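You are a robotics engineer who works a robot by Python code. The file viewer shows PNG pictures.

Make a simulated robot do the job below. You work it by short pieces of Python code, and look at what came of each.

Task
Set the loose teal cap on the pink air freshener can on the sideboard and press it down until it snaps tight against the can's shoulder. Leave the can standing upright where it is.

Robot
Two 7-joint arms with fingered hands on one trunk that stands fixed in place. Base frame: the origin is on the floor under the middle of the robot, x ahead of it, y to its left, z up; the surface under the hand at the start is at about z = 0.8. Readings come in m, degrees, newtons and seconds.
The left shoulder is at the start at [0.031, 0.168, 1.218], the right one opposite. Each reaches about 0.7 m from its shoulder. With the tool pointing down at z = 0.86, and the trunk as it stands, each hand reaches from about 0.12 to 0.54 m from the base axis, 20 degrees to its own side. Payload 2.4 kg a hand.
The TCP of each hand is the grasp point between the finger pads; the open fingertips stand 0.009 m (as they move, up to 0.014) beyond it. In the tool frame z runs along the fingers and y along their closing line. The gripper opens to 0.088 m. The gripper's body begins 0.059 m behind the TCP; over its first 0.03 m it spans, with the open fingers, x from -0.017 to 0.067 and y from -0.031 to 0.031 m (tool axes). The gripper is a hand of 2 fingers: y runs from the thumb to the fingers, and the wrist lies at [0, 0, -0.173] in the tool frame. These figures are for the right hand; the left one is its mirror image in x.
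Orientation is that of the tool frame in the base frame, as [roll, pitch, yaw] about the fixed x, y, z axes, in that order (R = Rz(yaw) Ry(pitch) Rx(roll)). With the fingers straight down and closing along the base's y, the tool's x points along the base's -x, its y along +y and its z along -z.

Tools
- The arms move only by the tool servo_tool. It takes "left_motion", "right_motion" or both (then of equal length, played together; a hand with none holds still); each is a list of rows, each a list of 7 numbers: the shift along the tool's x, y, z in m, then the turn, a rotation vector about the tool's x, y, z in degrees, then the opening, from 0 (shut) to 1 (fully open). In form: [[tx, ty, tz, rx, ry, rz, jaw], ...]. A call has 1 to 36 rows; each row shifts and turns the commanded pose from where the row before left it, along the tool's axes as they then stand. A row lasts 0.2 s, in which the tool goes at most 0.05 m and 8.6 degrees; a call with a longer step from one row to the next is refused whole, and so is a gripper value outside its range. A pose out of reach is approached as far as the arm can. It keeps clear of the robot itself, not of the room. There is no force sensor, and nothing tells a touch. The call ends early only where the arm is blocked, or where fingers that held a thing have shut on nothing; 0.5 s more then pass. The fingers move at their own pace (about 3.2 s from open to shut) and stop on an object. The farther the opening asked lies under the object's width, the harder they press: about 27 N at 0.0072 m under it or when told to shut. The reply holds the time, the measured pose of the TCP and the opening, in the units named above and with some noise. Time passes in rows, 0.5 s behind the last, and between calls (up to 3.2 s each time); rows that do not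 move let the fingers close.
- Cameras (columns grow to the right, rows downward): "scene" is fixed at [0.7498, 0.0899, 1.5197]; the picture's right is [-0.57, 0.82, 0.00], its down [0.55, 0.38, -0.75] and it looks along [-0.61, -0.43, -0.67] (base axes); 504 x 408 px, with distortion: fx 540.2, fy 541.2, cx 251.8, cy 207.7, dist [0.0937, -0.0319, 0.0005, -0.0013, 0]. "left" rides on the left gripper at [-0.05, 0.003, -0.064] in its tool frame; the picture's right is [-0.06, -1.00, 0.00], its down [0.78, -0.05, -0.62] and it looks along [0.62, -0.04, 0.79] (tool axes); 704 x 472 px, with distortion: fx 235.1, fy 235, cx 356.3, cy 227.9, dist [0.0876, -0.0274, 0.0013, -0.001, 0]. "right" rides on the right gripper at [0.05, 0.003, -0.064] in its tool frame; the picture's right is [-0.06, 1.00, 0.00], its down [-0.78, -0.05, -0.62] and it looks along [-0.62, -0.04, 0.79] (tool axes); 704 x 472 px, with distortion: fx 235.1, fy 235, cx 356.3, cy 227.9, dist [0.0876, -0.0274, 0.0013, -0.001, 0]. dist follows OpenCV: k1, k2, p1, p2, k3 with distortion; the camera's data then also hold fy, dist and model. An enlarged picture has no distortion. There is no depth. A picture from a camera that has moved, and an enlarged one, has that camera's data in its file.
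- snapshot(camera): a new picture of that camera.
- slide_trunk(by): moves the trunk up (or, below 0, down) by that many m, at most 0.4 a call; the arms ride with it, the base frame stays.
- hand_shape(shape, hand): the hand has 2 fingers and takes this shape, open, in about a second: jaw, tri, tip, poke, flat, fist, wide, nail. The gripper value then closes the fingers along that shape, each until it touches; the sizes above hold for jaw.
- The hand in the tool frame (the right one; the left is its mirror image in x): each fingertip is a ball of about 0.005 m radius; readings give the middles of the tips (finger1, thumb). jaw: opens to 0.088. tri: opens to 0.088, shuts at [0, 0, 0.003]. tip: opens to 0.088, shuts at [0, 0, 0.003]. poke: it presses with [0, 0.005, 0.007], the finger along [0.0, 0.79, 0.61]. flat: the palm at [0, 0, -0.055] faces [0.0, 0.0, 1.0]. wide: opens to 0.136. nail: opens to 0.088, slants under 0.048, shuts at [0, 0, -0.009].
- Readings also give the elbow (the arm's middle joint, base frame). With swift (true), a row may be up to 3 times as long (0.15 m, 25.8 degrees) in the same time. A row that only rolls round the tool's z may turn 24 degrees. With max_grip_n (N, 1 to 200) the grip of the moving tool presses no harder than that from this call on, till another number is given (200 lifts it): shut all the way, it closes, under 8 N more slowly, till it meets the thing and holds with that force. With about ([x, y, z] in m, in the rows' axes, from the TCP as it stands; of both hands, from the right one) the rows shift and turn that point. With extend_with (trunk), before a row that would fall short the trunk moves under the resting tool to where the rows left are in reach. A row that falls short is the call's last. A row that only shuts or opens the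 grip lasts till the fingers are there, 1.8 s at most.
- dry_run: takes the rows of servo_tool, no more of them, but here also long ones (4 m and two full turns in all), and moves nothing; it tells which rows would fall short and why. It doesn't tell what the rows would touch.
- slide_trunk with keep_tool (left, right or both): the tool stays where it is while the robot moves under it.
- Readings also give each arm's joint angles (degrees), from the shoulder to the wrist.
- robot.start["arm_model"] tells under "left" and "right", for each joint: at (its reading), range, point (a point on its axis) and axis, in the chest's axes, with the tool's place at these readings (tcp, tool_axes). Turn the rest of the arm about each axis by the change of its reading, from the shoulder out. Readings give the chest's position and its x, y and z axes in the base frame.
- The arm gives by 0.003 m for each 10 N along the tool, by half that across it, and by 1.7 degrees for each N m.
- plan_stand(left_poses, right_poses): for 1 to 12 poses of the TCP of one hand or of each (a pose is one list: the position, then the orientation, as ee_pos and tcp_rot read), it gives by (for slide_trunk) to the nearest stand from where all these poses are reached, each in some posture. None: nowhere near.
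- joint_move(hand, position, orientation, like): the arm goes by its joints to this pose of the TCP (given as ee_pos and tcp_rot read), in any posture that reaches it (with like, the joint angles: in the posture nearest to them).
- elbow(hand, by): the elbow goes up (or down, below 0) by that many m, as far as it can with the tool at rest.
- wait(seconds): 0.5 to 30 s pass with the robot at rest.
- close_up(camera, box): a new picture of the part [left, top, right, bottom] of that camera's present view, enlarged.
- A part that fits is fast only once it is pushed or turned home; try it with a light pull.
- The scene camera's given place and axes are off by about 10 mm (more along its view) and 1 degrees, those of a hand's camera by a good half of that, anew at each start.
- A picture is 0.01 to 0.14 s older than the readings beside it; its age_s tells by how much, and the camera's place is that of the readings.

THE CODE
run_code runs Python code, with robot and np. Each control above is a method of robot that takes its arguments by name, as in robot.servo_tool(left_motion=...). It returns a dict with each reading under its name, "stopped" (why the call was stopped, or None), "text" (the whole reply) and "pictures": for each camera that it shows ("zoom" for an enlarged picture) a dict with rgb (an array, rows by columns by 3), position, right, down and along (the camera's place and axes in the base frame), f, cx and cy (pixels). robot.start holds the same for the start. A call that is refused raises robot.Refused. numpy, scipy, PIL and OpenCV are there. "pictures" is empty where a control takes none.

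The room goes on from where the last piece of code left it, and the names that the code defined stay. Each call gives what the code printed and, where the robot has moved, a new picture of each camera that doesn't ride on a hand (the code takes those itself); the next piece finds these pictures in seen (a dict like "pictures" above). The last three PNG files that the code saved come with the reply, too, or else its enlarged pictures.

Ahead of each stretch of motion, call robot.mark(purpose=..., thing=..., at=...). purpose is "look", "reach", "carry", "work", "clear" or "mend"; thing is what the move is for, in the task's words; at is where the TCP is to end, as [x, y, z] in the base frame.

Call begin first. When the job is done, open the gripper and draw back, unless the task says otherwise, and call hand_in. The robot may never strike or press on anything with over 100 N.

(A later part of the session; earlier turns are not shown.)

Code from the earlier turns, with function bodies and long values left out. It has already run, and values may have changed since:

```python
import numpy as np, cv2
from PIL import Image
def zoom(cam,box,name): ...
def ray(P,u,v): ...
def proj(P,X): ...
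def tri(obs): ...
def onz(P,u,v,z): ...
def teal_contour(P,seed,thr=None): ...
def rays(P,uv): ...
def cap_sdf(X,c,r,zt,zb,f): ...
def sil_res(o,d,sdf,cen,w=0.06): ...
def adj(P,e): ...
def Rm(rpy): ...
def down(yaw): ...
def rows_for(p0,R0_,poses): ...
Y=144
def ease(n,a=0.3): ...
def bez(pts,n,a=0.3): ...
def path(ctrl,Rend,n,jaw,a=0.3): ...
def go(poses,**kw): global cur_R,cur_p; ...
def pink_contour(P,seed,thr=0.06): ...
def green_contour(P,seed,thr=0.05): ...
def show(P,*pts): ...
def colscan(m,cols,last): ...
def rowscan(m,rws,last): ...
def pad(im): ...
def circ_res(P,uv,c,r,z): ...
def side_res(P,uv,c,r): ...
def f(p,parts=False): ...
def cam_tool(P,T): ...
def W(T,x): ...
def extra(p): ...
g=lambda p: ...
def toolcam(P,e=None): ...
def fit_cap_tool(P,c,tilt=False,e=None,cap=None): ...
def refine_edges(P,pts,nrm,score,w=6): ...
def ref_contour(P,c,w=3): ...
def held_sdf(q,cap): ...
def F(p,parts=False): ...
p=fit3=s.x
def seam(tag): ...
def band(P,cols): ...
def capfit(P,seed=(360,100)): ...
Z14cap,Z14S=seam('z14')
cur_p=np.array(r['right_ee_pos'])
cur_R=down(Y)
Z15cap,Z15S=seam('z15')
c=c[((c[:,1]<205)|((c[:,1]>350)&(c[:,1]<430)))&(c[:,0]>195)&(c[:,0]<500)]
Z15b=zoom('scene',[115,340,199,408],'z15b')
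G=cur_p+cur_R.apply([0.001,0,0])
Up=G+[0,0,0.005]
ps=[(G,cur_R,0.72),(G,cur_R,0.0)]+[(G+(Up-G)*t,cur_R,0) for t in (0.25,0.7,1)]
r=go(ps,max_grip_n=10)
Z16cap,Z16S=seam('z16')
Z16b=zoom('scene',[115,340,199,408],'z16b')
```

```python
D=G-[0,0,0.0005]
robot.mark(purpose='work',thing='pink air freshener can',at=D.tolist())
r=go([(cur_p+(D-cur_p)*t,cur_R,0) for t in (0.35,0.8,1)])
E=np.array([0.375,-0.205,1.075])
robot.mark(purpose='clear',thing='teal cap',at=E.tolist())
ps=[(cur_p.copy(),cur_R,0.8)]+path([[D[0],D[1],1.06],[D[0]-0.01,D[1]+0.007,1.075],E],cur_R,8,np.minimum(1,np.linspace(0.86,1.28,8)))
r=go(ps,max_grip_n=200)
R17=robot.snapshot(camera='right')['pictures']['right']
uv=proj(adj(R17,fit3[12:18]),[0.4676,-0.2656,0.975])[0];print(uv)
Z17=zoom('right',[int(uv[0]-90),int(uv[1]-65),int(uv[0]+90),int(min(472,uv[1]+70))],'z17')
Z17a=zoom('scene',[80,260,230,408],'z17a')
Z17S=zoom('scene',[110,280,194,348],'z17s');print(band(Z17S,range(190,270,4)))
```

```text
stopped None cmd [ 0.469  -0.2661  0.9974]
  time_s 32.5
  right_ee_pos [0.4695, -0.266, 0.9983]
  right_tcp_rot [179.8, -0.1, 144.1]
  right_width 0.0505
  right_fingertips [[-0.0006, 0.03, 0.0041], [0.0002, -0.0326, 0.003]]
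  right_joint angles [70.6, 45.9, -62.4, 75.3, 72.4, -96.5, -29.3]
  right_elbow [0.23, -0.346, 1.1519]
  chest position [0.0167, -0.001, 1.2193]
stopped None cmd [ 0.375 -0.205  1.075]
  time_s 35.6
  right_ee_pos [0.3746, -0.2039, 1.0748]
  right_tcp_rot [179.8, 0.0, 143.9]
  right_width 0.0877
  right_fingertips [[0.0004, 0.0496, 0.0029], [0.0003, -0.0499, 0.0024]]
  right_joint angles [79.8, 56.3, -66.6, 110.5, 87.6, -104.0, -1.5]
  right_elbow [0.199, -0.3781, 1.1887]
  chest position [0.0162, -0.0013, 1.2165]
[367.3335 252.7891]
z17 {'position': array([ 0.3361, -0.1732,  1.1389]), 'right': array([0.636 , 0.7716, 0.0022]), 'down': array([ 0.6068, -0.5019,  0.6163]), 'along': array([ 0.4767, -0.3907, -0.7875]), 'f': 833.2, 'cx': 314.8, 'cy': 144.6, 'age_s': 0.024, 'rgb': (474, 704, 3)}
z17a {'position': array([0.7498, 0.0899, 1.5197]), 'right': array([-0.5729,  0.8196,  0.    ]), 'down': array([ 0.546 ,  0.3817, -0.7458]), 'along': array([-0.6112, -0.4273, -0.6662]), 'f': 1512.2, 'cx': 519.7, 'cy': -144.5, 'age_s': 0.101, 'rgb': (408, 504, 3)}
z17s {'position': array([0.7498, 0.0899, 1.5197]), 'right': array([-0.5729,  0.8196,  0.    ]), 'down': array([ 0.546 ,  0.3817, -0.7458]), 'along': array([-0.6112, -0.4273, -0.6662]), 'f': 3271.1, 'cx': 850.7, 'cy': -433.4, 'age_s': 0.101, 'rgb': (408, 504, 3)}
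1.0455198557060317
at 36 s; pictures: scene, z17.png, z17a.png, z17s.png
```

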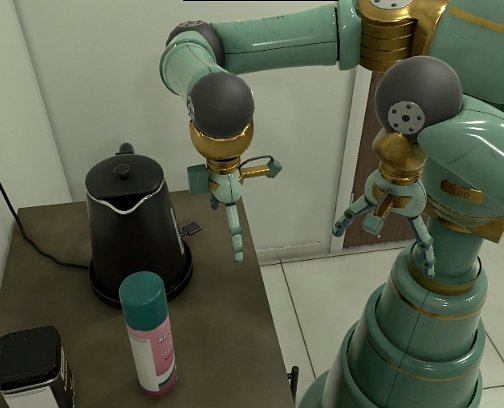

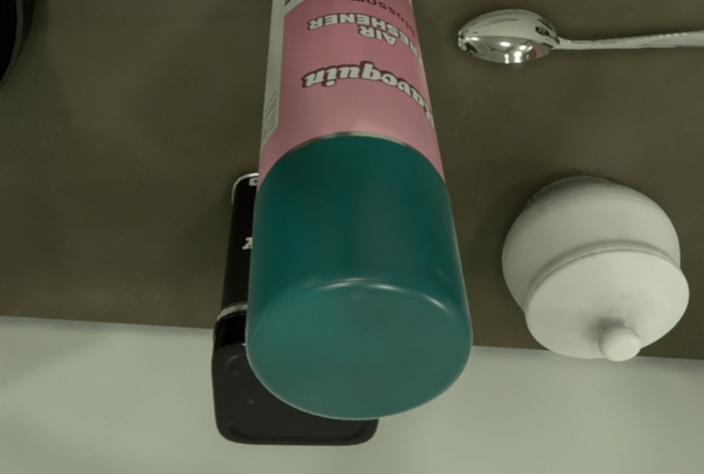

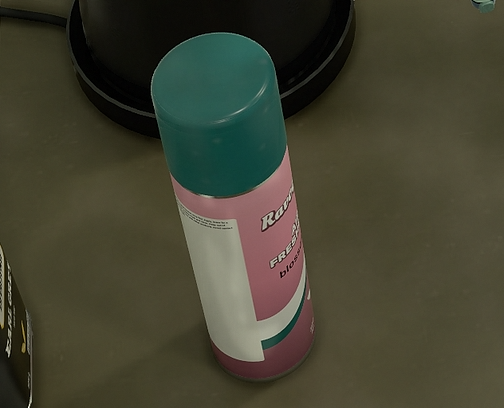

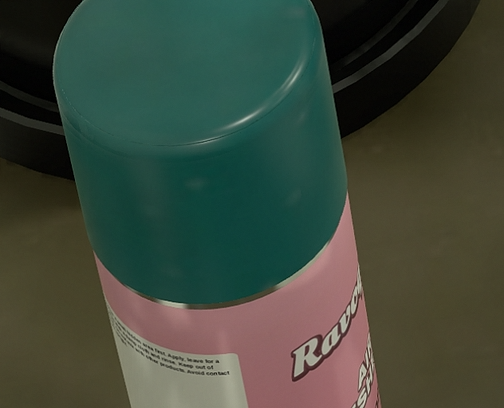

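Request:
hand_in()

```text
Handed in.
```

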